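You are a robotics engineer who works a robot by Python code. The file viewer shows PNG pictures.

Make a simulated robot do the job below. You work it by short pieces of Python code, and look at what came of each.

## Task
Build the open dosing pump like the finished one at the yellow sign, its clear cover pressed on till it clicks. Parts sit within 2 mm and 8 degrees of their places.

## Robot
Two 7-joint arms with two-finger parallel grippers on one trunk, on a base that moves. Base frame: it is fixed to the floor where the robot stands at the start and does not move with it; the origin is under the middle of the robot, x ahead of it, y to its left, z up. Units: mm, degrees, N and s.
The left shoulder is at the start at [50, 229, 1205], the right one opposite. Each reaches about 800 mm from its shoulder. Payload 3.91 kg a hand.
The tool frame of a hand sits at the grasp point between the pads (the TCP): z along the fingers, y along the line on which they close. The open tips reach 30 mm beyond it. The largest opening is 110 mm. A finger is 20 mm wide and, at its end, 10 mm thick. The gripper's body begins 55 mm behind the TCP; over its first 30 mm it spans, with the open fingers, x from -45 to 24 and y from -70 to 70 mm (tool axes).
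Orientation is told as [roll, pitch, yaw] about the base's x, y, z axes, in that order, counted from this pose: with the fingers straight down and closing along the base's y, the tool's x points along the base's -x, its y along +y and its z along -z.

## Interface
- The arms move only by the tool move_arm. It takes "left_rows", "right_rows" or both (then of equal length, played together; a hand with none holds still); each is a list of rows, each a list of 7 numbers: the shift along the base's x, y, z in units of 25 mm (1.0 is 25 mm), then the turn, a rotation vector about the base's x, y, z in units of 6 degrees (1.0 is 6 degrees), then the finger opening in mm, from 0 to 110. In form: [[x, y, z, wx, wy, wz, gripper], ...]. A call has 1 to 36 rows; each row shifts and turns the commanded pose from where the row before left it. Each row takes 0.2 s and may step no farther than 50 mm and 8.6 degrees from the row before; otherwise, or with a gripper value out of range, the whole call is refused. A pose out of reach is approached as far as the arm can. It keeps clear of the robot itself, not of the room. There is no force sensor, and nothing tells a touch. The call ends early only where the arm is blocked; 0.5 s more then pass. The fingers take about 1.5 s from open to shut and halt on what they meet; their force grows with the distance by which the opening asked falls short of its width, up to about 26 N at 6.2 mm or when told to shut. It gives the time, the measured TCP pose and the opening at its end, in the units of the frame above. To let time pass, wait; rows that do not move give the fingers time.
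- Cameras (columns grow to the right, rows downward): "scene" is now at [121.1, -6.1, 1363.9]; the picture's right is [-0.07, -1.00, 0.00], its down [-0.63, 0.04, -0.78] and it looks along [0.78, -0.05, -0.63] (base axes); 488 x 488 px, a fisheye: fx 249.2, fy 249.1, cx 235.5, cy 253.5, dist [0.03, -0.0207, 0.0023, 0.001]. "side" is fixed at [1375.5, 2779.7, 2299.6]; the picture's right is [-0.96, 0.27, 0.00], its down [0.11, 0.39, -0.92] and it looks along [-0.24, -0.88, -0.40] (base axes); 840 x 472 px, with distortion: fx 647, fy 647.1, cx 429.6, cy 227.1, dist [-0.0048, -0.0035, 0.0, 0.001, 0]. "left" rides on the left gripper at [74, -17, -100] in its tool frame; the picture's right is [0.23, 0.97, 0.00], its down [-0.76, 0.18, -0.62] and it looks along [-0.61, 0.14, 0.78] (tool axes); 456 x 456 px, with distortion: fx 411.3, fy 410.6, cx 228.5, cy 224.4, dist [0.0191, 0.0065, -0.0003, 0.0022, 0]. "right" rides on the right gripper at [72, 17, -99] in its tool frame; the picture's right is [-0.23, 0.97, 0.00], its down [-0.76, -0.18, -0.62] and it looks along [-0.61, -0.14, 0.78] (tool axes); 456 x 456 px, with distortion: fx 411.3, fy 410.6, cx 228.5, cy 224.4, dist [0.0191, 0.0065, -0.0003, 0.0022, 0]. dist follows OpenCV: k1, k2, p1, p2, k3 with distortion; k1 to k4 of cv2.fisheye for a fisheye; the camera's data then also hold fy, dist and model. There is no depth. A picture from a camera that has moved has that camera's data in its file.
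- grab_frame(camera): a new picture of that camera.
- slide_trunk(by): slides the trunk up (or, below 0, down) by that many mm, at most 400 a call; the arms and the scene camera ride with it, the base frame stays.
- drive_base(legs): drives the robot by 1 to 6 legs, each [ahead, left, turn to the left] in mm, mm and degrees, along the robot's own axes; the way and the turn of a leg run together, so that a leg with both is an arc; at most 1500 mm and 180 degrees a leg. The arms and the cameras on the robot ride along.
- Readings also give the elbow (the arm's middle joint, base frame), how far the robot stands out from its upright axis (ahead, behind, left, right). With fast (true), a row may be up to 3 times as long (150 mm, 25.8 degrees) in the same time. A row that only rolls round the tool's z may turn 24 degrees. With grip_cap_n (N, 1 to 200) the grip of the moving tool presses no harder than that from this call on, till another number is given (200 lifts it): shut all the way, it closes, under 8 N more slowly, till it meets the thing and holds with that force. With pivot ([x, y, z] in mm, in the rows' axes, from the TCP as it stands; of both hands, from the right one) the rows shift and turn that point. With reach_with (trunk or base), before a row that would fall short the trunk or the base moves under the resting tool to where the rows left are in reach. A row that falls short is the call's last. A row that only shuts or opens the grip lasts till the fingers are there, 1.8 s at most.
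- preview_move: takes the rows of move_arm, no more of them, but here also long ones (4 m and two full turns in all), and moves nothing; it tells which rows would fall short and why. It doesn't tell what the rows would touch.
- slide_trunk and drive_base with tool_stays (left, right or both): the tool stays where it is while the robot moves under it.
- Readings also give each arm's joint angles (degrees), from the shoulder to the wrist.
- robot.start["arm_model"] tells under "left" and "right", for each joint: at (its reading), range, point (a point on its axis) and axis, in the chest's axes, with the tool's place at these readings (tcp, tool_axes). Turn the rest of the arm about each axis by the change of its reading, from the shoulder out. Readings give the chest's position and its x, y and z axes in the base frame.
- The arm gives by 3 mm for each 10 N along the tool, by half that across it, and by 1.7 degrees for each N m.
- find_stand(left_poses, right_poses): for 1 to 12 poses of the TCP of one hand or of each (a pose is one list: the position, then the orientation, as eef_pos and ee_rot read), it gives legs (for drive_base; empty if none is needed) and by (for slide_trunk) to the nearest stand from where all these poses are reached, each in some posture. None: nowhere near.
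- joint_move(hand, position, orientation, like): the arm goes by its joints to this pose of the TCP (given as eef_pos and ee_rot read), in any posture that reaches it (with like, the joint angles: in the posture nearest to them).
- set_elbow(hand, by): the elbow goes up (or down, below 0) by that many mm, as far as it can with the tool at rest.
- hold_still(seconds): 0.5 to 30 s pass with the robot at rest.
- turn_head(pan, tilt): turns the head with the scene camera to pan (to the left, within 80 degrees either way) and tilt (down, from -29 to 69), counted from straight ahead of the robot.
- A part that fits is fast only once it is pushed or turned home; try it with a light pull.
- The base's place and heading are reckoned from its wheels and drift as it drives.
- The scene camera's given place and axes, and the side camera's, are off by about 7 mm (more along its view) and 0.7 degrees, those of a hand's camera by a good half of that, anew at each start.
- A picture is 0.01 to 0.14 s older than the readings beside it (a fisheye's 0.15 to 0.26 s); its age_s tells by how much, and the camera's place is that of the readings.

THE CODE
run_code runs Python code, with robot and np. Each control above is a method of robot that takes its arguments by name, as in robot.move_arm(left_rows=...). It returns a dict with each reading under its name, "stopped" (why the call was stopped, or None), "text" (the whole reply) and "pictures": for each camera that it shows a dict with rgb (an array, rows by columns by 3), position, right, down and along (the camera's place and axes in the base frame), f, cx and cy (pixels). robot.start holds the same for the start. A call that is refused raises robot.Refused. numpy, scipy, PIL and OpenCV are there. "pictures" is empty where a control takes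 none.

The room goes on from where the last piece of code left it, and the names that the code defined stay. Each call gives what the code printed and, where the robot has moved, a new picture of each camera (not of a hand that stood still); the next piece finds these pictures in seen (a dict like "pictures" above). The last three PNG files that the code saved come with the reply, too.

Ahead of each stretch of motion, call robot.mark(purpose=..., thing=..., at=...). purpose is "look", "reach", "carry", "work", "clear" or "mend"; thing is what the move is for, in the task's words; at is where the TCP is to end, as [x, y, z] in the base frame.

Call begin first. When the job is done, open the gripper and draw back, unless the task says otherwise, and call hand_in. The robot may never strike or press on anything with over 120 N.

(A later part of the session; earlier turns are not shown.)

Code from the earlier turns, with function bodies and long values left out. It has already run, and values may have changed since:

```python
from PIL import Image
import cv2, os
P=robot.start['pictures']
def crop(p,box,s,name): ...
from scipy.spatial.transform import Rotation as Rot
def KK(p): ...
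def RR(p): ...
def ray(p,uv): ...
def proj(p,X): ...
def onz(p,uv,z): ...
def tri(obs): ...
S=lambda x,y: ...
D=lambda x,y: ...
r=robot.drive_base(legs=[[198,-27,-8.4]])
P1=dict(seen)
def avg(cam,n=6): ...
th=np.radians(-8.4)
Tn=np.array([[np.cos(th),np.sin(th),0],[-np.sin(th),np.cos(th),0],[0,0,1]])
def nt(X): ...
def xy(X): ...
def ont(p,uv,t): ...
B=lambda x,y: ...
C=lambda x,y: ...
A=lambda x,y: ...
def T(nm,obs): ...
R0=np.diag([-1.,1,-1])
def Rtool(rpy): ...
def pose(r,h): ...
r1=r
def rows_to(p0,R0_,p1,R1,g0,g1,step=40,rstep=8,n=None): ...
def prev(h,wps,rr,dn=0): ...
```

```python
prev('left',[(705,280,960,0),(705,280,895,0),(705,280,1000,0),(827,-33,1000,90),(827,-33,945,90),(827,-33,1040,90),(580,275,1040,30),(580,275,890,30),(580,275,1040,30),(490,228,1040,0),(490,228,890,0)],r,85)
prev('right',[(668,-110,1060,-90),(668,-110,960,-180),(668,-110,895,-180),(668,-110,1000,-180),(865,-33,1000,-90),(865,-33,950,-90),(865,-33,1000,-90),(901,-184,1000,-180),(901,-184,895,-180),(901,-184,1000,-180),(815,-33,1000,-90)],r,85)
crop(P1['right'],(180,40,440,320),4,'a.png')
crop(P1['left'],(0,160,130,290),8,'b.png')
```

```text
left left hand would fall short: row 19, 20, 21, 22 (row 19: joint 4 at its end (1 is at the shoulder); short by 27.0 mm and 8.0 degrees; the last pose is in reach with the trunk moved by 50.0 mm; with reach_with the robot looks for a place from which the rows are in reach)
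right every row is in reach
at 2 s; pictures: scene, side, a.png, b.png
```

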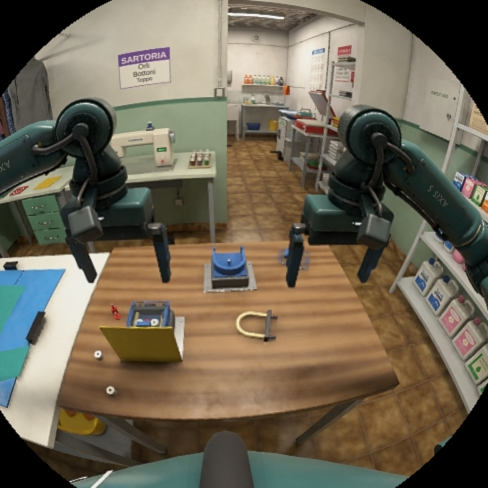

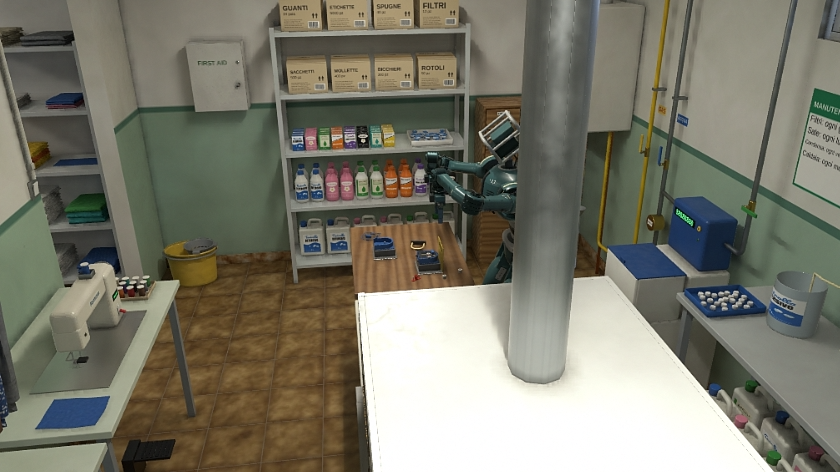

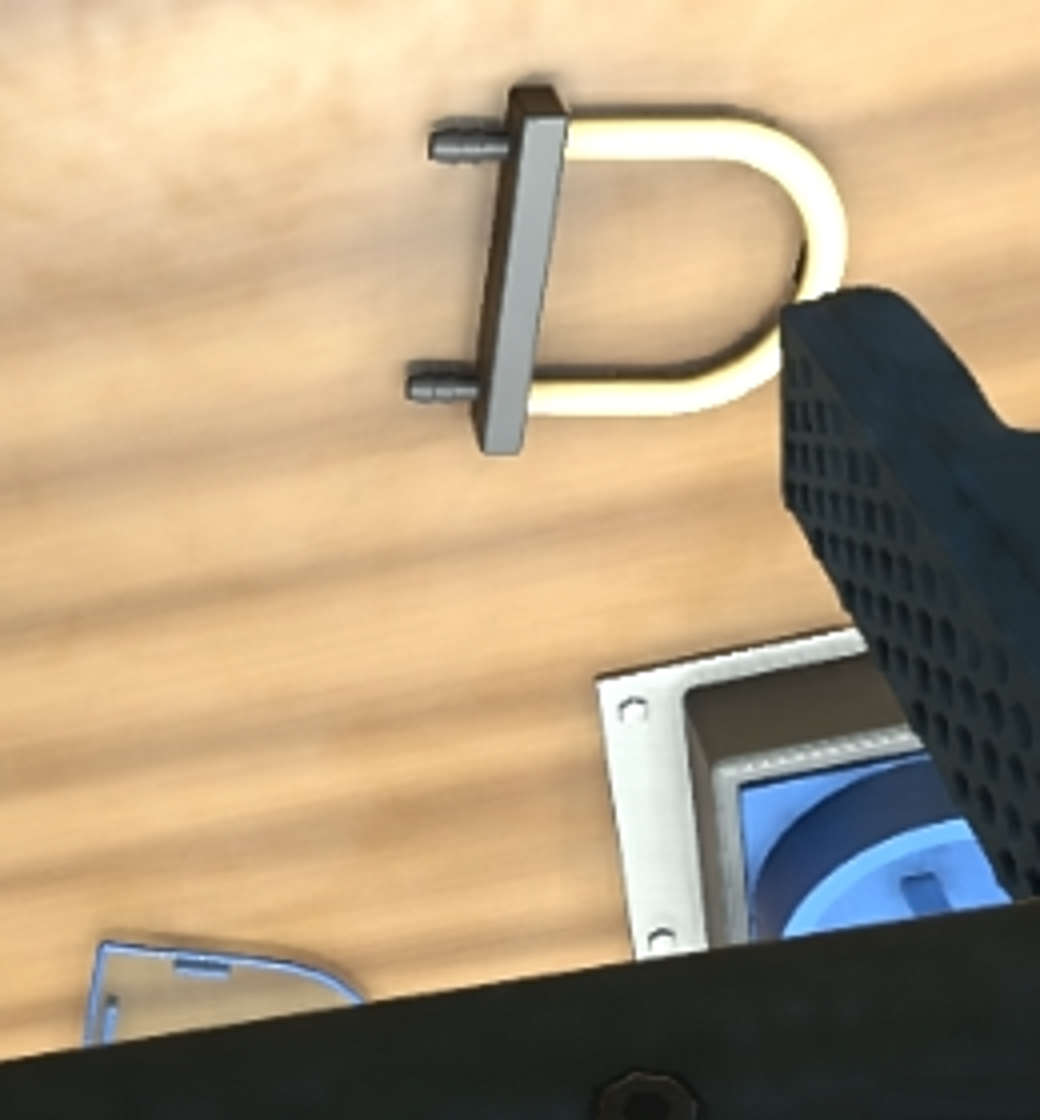

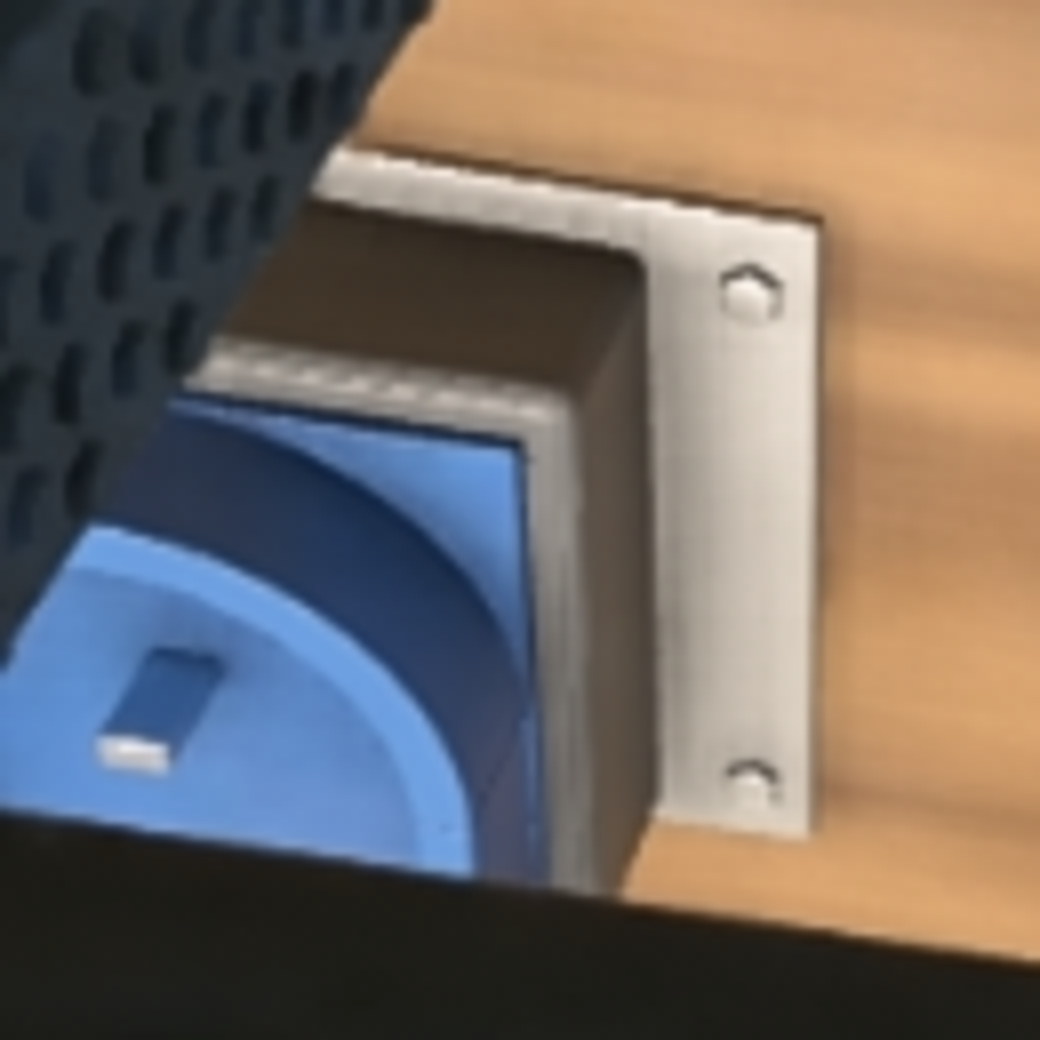

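```python
for dn in (55,65,75):
    print('dn',dn)
    prev('left',[(705,280,960,0),(827,-33,1000,90),(827,-33,940,90),(827,-33,1040,90),(600,310,1040,20),(520,300,960,0),(493,226,920,0),(493,226,890,0)],r,dn)
    prev('left',[(705,280,960,0),(827,-33,1040,90),(600,250,1040,20),(510,226,1030,0),(493,226,950,0),(493,226,890,0)],r,dn)
    prev('right',[(668,-110,1060,-90),(668,-110,960,-180),(865,-33,1000,-90),(865,-33,950,-90),(865,-33,1000,-90),(895,-184,1000,-180),(895,-184,895,-180)],r,dn)
print(nt(onz(P1['scene'],C(1008,118),878)),nt(onz(P1['right'],(180+104/4,40+943/4),866)),nt(onz(P1['scene'],[C(1113,198),C(1125,112),C(962,135)],866)))
for c in ['left','right','scene']:
    print(c,P[c]['position'],P1[c]['position'],Rot.from_matrix(RR(P1[c])@RR(P[c]).T).as_rotvec(degrees=True).round(3), P1[c]['position']-RR(P1[c])@RR(P[c]).T@P[c]['position'])
```

```text
dn 55
left left hand would fall short: row 13, 14, 15, 16 (row 13: joint 4 at its end (1 is at the shoulder); short by 24.0 mm and 0.0 degrees; the last pose is in reach with the trunk moved by 50.0 mm; with reach_with the robot looks for a place from which the rows are in reach)
left left hand would fall short: row 8, 9, 10, 11, 12 (row 8: joint 4 at its end (1 is at the shoulder); short by 24.0 mm and 5.0 degrees; the last pose is in reach with the trunk moved by 50.0 mm; with reach_with the robot looks for a place from which the rows are in reach)
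right every row is in reach
dn 65
left left hand would fall short: row 13, 14, 15, 16 (row 13: joint 4 at its end (1 is at the shoulder); short by 46.0 mm and 0.0 degrees; the last pose is in reach with the trunk moved by 50.0 mm; with reach_with the robot looks for a place from which the rows are in reach)
left left hand would fall short: row 8, 9, 10, 11, 12 (row 8: joint 4 at its end (1 is at the shoulder); short by 35.0 mm and 7.0 degrees; the last pose is in reach with the trunk moved by 50.0 mm; with reach_with the robot looks for a place from which the rows are in reach)
right every row is in reach
dn 75
left left hand would fall short: row 12, 13, 14, 15, 16 (row 12: joint 4 at its end (1 is at the shoulder); short by 17.0 mm and 3.0 degrees; the last pose is in reach with the trunk moved by 50.0 mm; with reach_with the robot looks for a place from which the rows are in reach)
left left hand would fall short: row 8, 9, 10, 11, 12 (row 8: joint 4 at its end (1 is at the shoulder); short by 45.0 mm and 9.0 degrees; the last pose is in reach with the trunk moved by 50.0 mm; with reach_with the robot looks for a place from which the rows are in reach)
right every row is in reach
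[ 910.44 -216.65  878.  ] [ 867.95 -265.43  866.  ] [[ 844.85 -269.56  866.  ]
 [ 925.88 -302.07  866.  ]
 [ 910.14 -188.13  866.  ]]
left [ 319.9  122.3 1235. ] [ 531.9   32.4 1234.9] [ 0.04  0.09 -8.48] [195.62 -40.28   0.34]
right [ 313.1 -142.6 1227.4] [ 485.4 -227.9 1227.3] [ 0.23  0.   -8.35] [196.62 -36.35   0.6 ]
scene [ 121.1   -6.1 1363.9] [ 315.9  -65.  1363.8] [ 0.01  0.03 -8.44] [196.35 -40.92  -0.04]
at 2 s; pictures: scene, side
```

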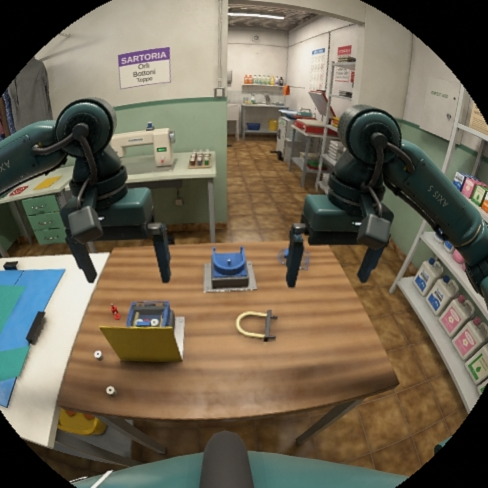

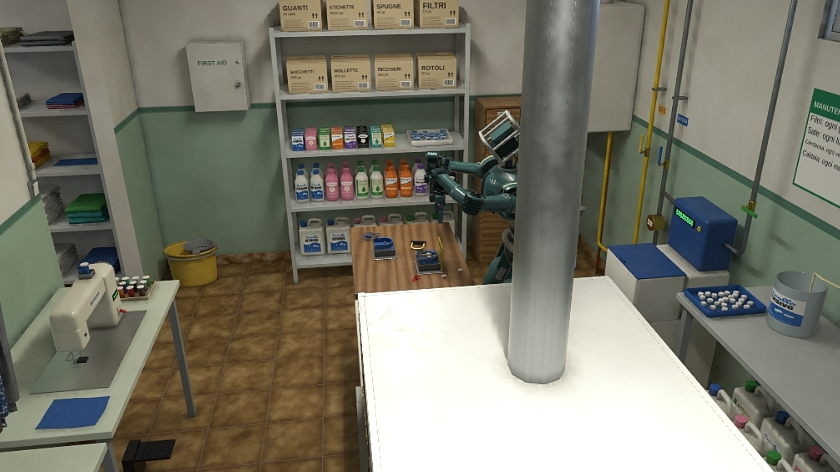

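```python
def prev2(L,Rr,rr,dn=0):
    kw={}
    for h,wps in (('left',L),('right',Rr)):
        t,R=pose(rr,h); rows=[]
        for (n_,t_,z_,yaw) in wps:
            p=xy([n_-dn,t_,z_]); R1=Rtool([0,0,yaw-8.4]); rows+=rows_to(t,R,p,R1,50,50,n=2); t,R=p,R1
        kw[h+'_rows']=rows
    print(robot.preview_move(**kw)['text'])
for dn in (60,70):
  for yw in (0,30,-30):
    print(dn,yw)
    prev2([(700,420,1080,30)]*5,[(600,-170,1100,0),(510,60,1040,yw),(493,226,1030,yw),(493,226,950,yw),(493,226,890,yw)],r,dn)
  prev('right',[(668,-110,1060,-90),(668,-110,960,-180),(865,-33,1000,-90),(865,-33,950,-90),(865,-33,1000,-90),(912,-214,1000,-190),(912,-214,895,-190)],r,dn)
print(robot.find_stand(left_poses=[list(xy([493,226,890]))+[0,0,-8],list(xy([827,-33,940]))+[0,0,82],list(xy([705,280,890]))+[0,0,-8]],right_poses=[list(xy([912,-214,895]))+[0,0,170],list(xy([865,-33,950]))+[0,0,-98]])['text'])
```

```text
60 0
right hand would fall short: row 6, 7, 8, 9, 10 (row 6: joint 2 at its end (1 is at the shoulder); short by 39.0 mm and 0.0 degrees; no clear posture reaches the last pose from here; it does with the base 71.0 mm ahead and 71.0 to the left; it does with the tool turned by [12.0, 9.0, 0.0] degrees about the base axes; with reach_with the robot looks for a place from which the rows are in reach)
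60 30
right hand would fall short: row 6, 7, 8, 9, 10 (row 6: joint 2 at its end (1 is at the shoulder); short by 39.0 mm and 0.0 degrees; no clear posture reaches the last pose from here; it does with the base 0.0 mm ahead and 100.0 to the left; it does with the tool turned by [14.0, 6.0, 0.0] degrees about the base axes; with reach_with the robot looks for a place from which the rows are in reach)
60 -30
right hand would fall short: row 6, 7, 8, 9, 10 (row 6: joint 2 at its end (1 is at the shoulder); short by 39.0 mm and 0.0 degrees; no clear posture reaches the last pose from here; it does with the base 71.0 mm ahead and 71.0 to the left; it does with the tool turned by [15.0, 2.0, 0.0] degrees about the base axes; with reach_with the robot looks for a place from which the rows are in reach)
right right hand would fall short: row 14 (row 14: the arm is stretched; short by 7.0 mm and 0.0 degrees; the last pose is in reach with the trunk moved by -50.0 mm; with reach_with the robot looks for a place from which the rows are in reach)
70 0
right hand would fall short: row 4, 5, 6, 7, 8, 9, 10 (row 4: the arm would meet the robot's body; short by 4.0 mm and 0.0 degrees; no clear posture reaches the last pose from here; it does with the base 71.0 mm ahead and 71.0 to the left; it does with the tool turned by [12.0, 9.0, 0.0] degrees about the base axes; with reach_with the robot looks for a place from which the rows are in reach)
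70 30
right hand would fall short: row 5, 6, 7, 8, 9, 10 (row 5: the arm would meet the robot's body; short by 61.0 mm and 0.0 degrees; no clear posture reaches the last pose from here; it does with the base 0.0 mm ahead and 100.0 to the left; it does with the tool turned by [14.0, 6.0, 0.0] degrees about the base axes; with reach_with the robot looks for a place from which the rows are in reach)
70 -30
right hand would fall short: row 6, 7, 8, 9, 10 (row 6: joint 2 at its end (1 is at the shoulder); short by 42.0 mm and 1.0 degrees; no clear posture reaches the last pose from here; it does with the base 0.0 mm ahead and 100.0 to the left; it does with the tool turned by [15.0, 2.0, 0.0] degrees about the base axes; with reach_with the robot looks for a place from which the rows are in reach)
right every row is in reach
legs: None
by: None
at 2 s; pictures: scene, side
```

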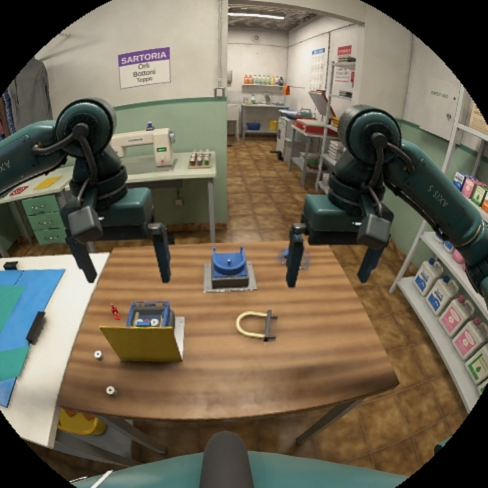

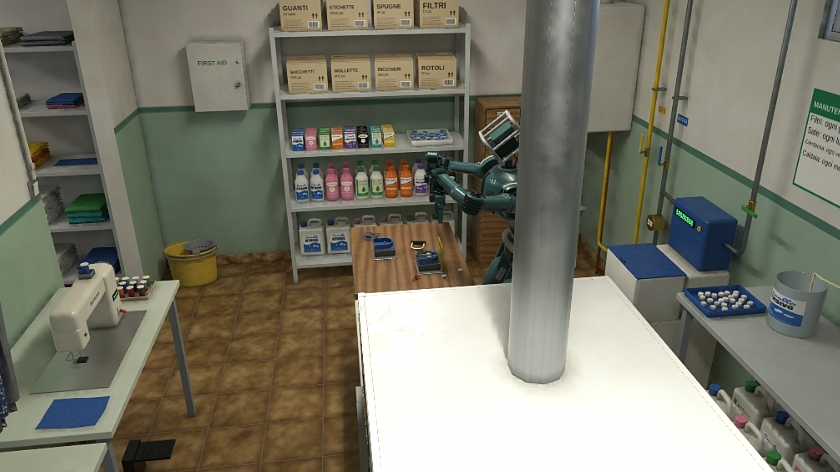

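```python
robot.mark(purpose="reach",thing="the open dosing pump",at=[667,30,1136])
r=robot.drive_base(legs=[[62,0,0]])
print(r['text'])
PIC={};RD={}
for c in P: PIC[c[0:2]+'0']=dict(P[c],cam=c,stand=0); PIC[c[0:2]+'1']=dict(P1[c],cam=c,stand=1)
for c in ['left','right','scene']: PIC[c[0:2]+'2']=dict(avg(c),cam=c,stand=2)
RD['le0']=RD['ri0']=robot.start; RD['le1']=RD['ri1']=r1; RD['le2']=RD['ri2']=r
crop(PIC['le2'],(0,0,456,300),2.8,'a.png')
crop(PIC['ri2'],(150,0,456,300),3.6,'b.png')
crop(PIC['sc2'],(65,240,345,440),4.5,'c.png')
```

```text
time: 3.2
left_eef_pos: [666.8, 32.0, 1135.7]
left_ee_rot: [0.1, 0.1, -8.2]
left_opening: 110.0
left_joint angles: [108.6, 41.0, -88.9, 112.1, -71.9, 96.9, -107.6]
left_elbow: [597.5, 321.2, 1282.8]
right_eef_pos: [616.4, -263.5, 1127.0]
right_ee_rot: [0.0, -0.1, -8.3]
right_opening: 110.0
right_joint angles: [83.7, 40.5, -60.2, 115.5, -83.0, 115.2, -104.7]
right_elbow: [490.3, -505.4, 1185.9]
trunk travel left (down, up): [-425.0, 78.0]
robot x, y, heading: [255.6, -47.1, -8.2]
stands out: [438.0, 295.0, 476.0, 487.0]
chest position: [259.5, -49.2, 1204.8]
chest axes: [[0.9895, -0.1442, -0.0005], [0.1442, 0.9895, 0.0], [0.0004, -0.0001, 1.0]]
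head pan, tilt: [-3.8, 39.0]
at 3 s; pictures: scene, right, left, side, a.png, b.png, c.png
```

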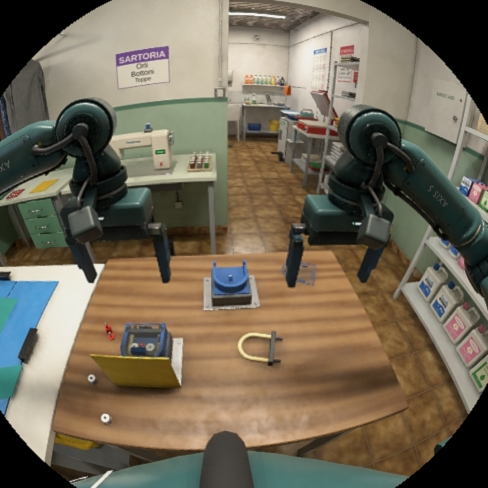

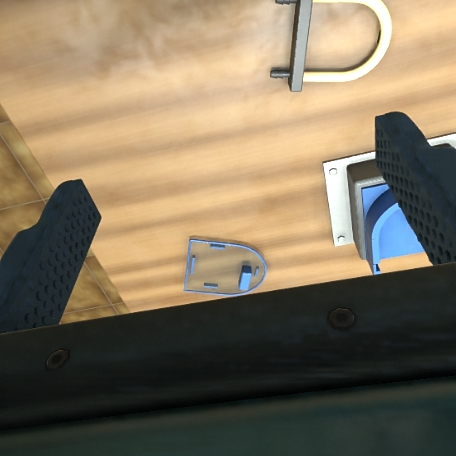

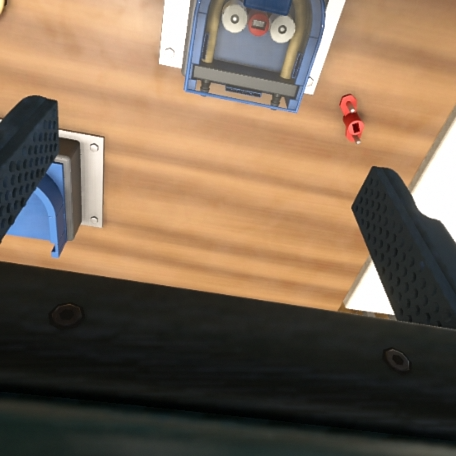

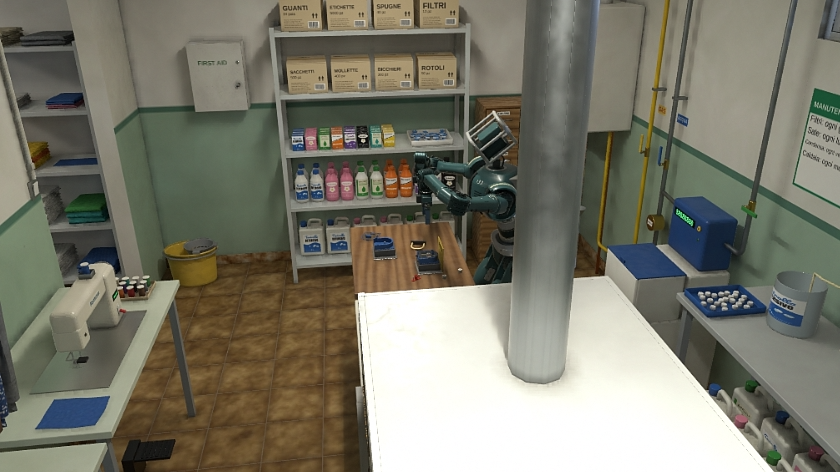

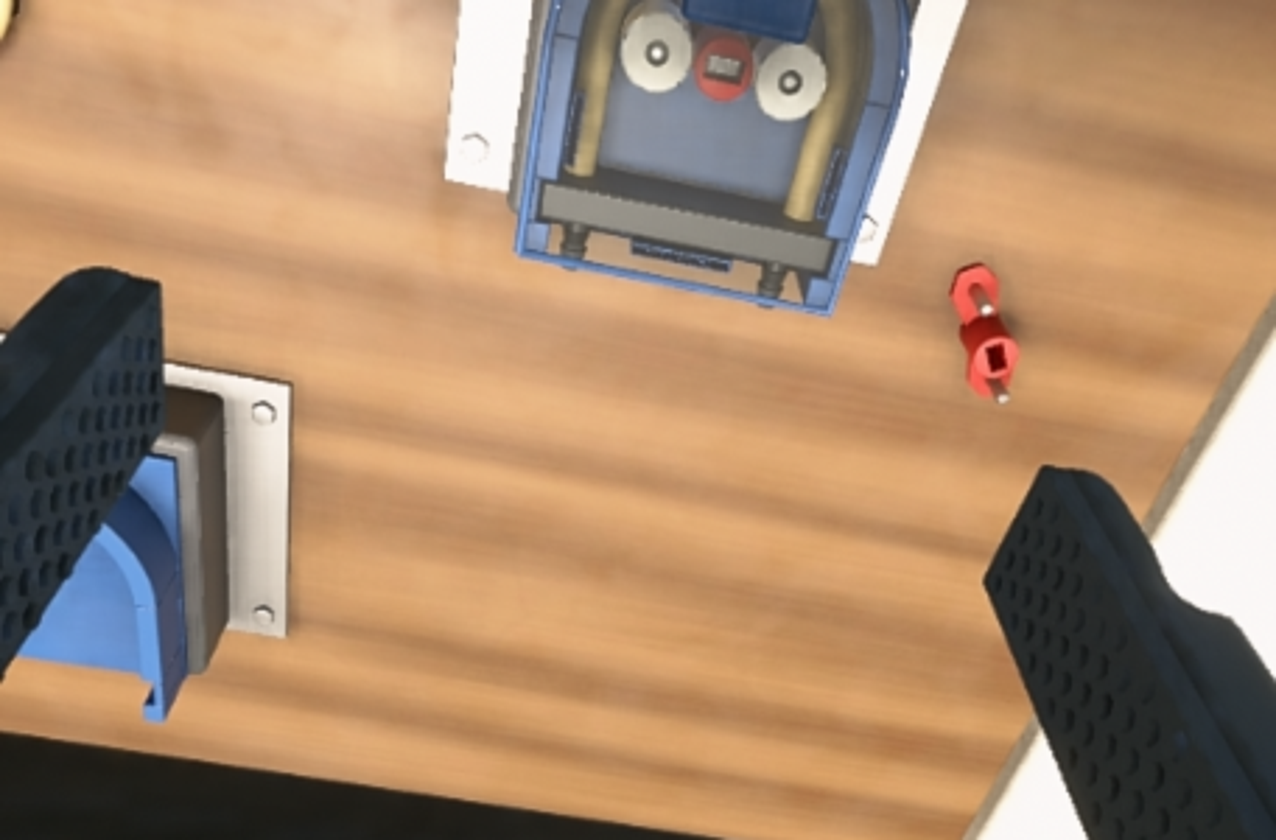

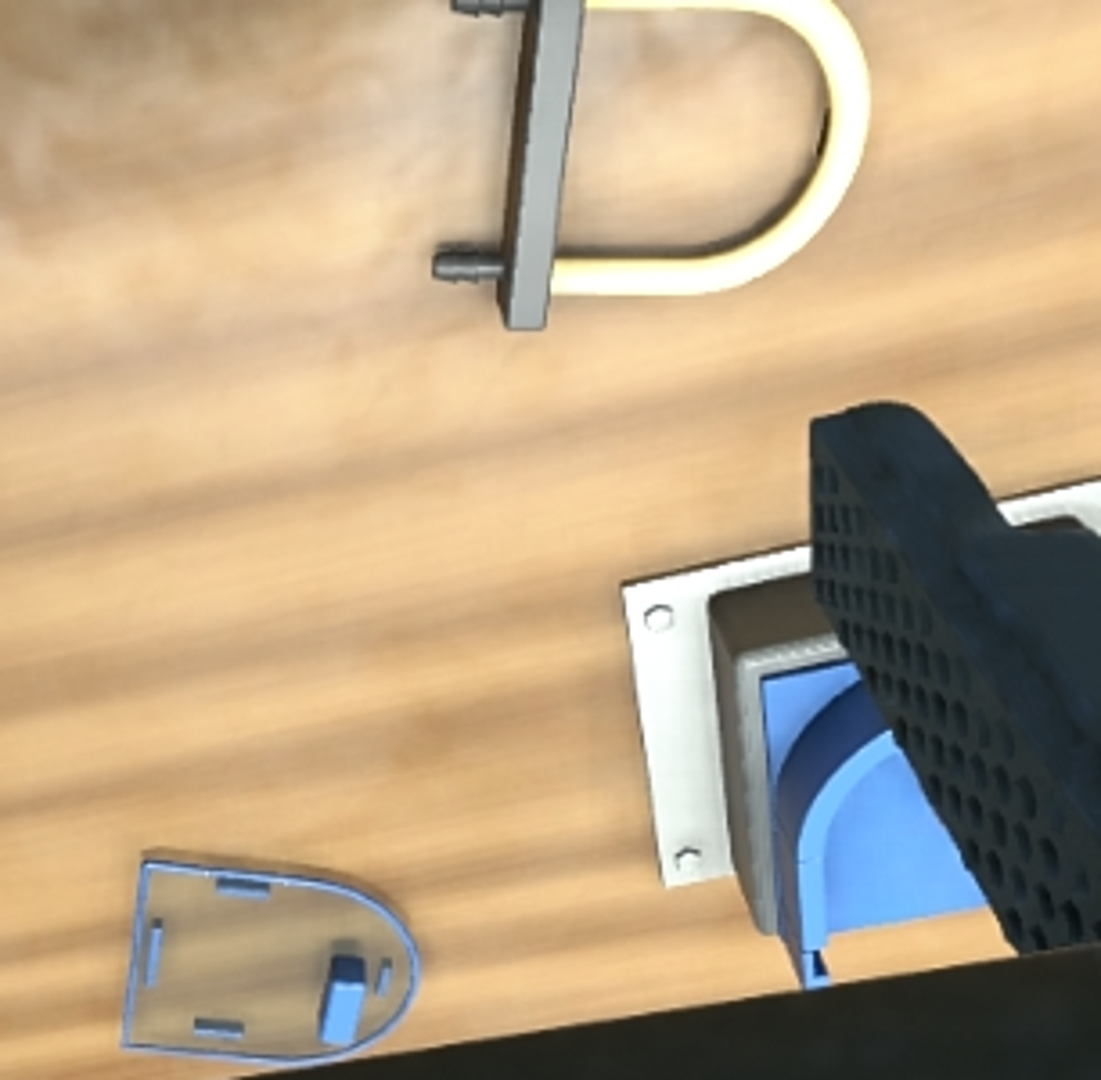

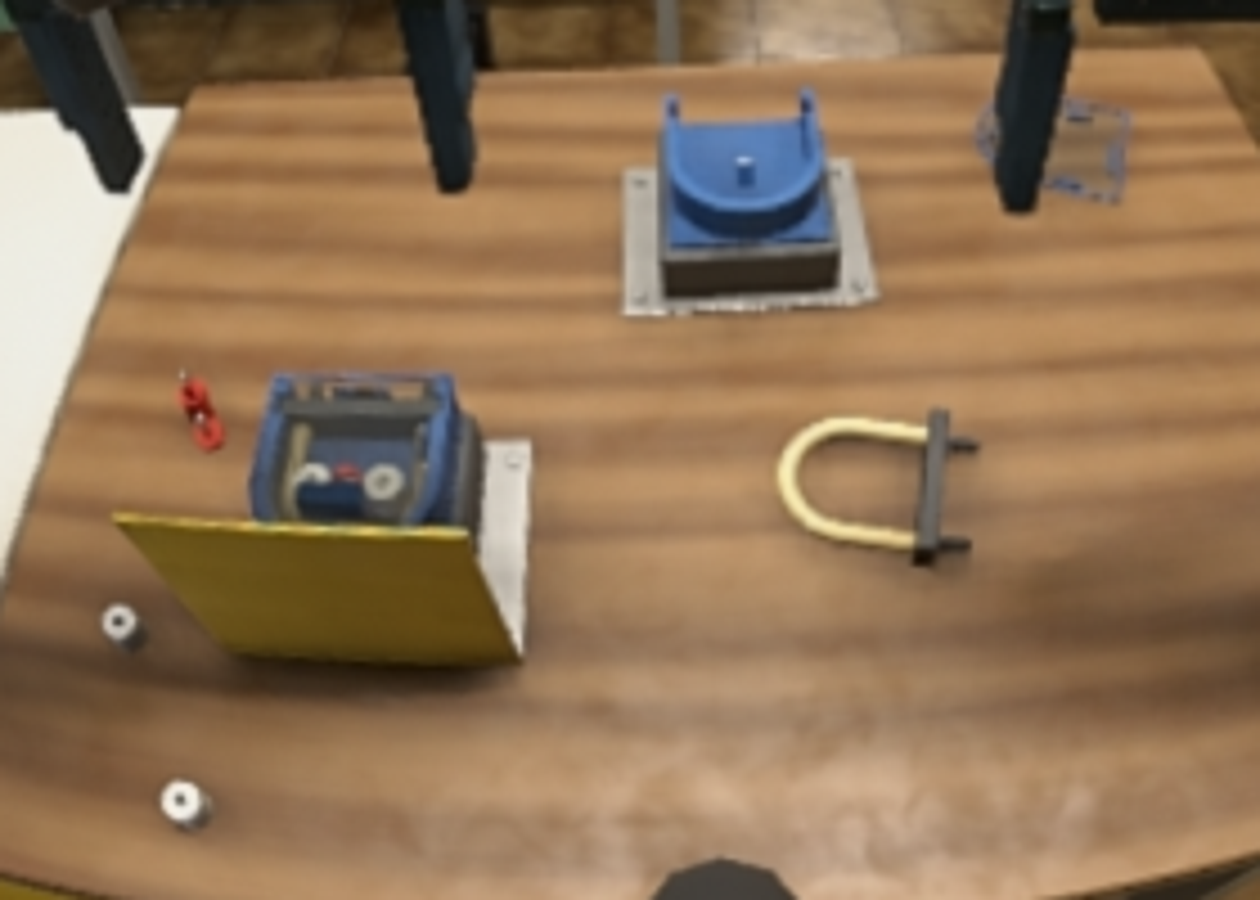

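```python
def grid(p,box,s,name,pts=None,gamma=1.0,lines=None):
    a=p['rgb'] if isinstance(p,dict) else p
    if gamma!=1: a=(255*(a/255.)**gamma).astype(np.uint8)
    im=Image.fromarray(a).crop(box); im=np.array(im.resize((int(im.width*s),int(im.height*s)),Image.BICUBIC))
    f=lambda q:(int(round((q[0]+.5-box[0])*s*8-4)),int(round((q[1]+.5-box[1])*s*8-4)))
    if pts is not None:
        for q in pts: cv2.circle(im,f(q),20,(0,255,0),-1,cv2.LINE_AA,3)
    if lines is not None:
        for L in lines:
            col=(0,255,0)
            if isinstance(L,tuple): L,col=L
            cv2.polylines(im,[np.array([f(q) for q in L],np.int32)],False,col,1,cv2.LINE_AA,3)
    if name: Image.fromarray(im).save(name)
    return im
def un(box,s): return lambda x,y:(box[0]+(x+.5)/s-.5,box[1]+(y+.5)/s-.5)
ims=[]
for k,h,boxes in [('le2','left',[(0,80,100,180),(330,145,430,245)]),('ri2','right',[(30,160,130,260),(350,95,450,195)])]:
    t,R=pose(r,h); p=PIC[k]
    print(h,R.T@(p['position']-t))
    q=proj(p,[t+R@np.array([sx*10,sy*55,30]) for sx in (1,-1) for sy in (1,-1)]); print(q)
    ims.append(np.hstack([grid(p,b,6,None,q,gamma=.55) for b in boxes]))
Image.fromarray(np.vstack(ims)).save('a.png')
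grid(PIC['le2'],(320,80,390,160),12,'b.png')
grid(PIC['le1'],(295,135,365,215),12,'c.png')
```

```text
left [ 71.91 -18.75 -99.31]
[[390.56 166.34]
 [ 77.62 100.22]
 [366.52 209.71]
 [ 77.75 153.65]]
right [  71.9    16.77 -100.13]
[[387.16  99.68]
 [ 74.73 166.81]
 [386.58 153.29]
 [ 97.88 209.97]]
at 3 s; pictures: a.png, b.png, c.png
```

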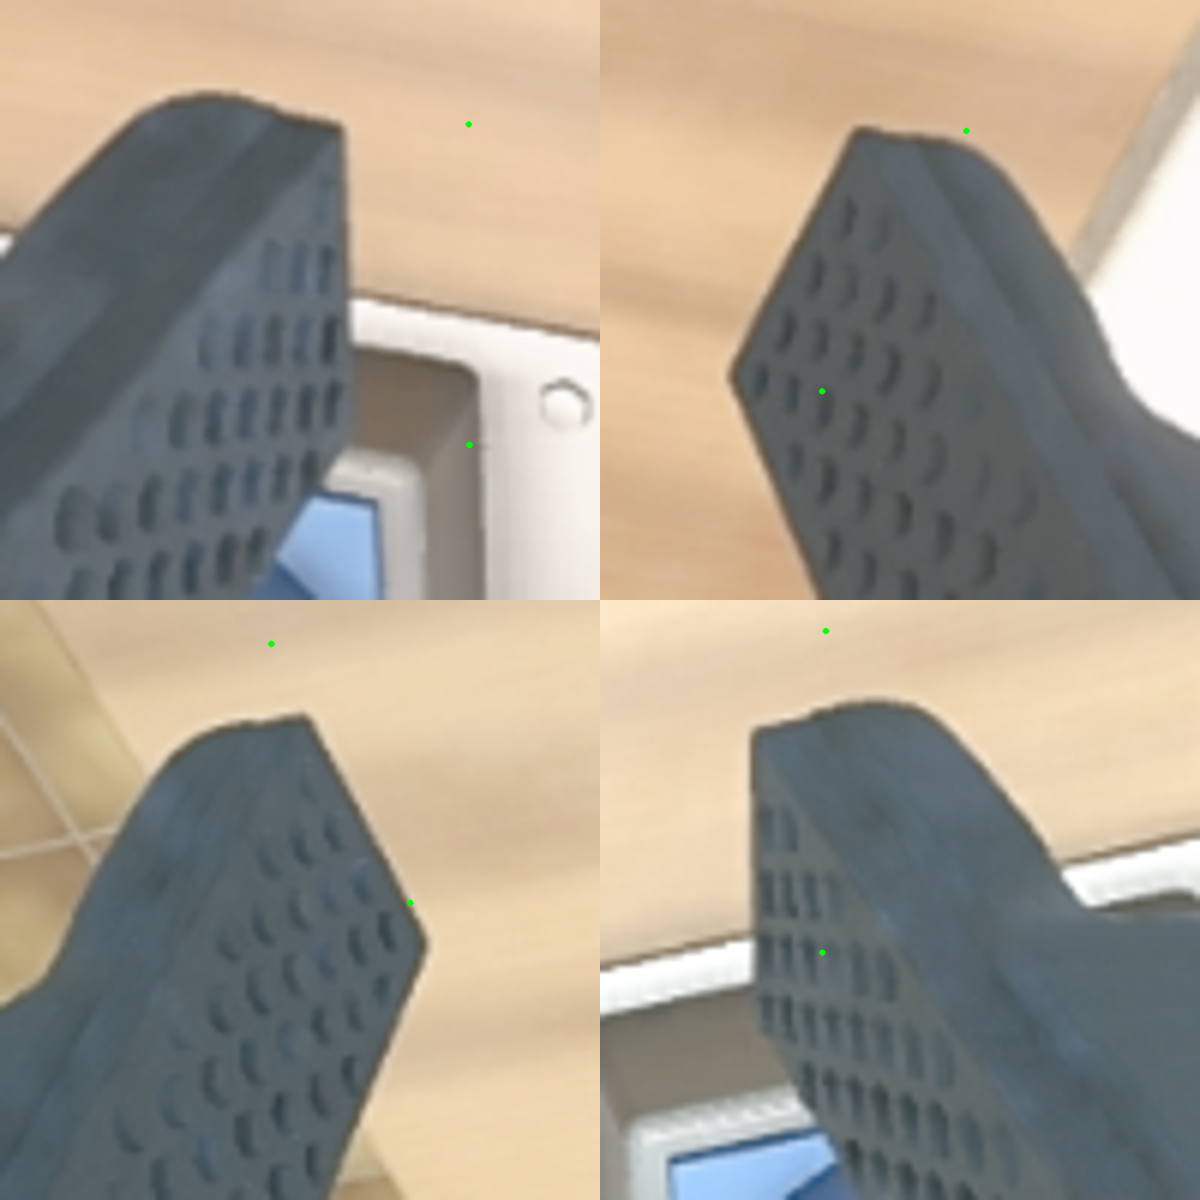

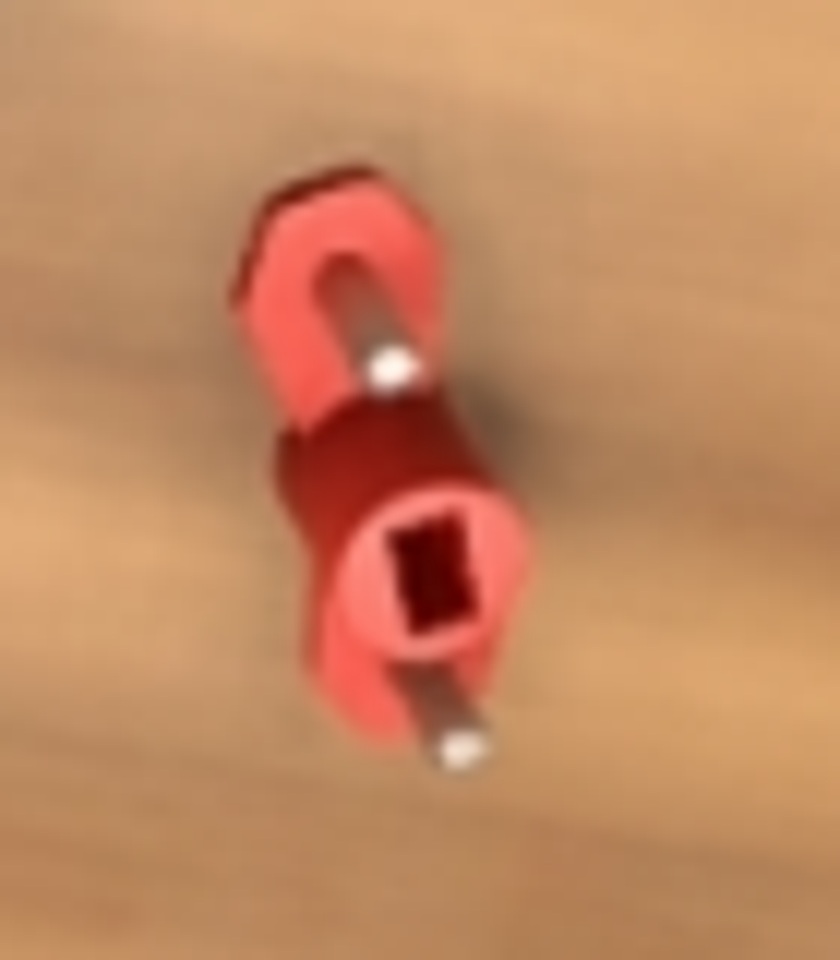

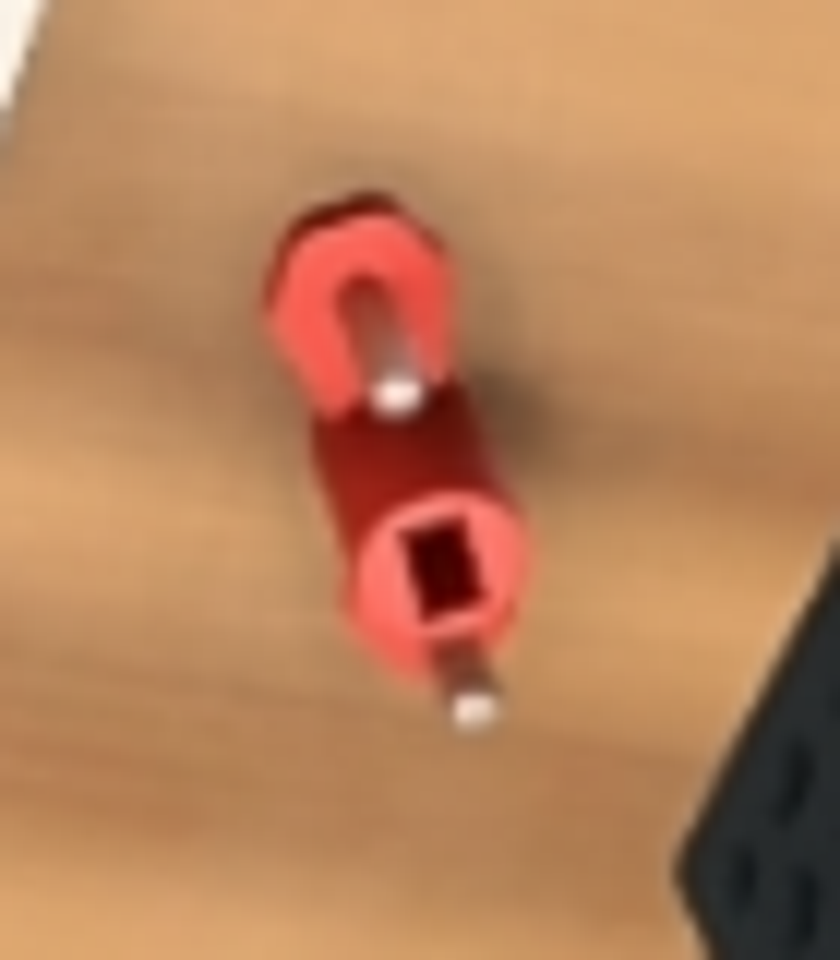

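```python
a=np.hstack([grid(PIC['le0'],(180,140,240,200),8,None),grid(PIC['le0'],(190,205,250,265),8,None)])
b=np.hstack([grid(PIC['le1'],(360,25,420,85),8,None),grid(PIC['le1'],(120,0,180,60),8,None)])
Image.fromarray(np.vstack([a,b])).save('a.png')
grid(PIC['ri0'],(205,220,305,300),10,'b.png')
grid(PIC['ri2'],(175,225,275,305),11,'c.png')
```

```text
at 3 s; pictures: a.png, b.png, c.png
```

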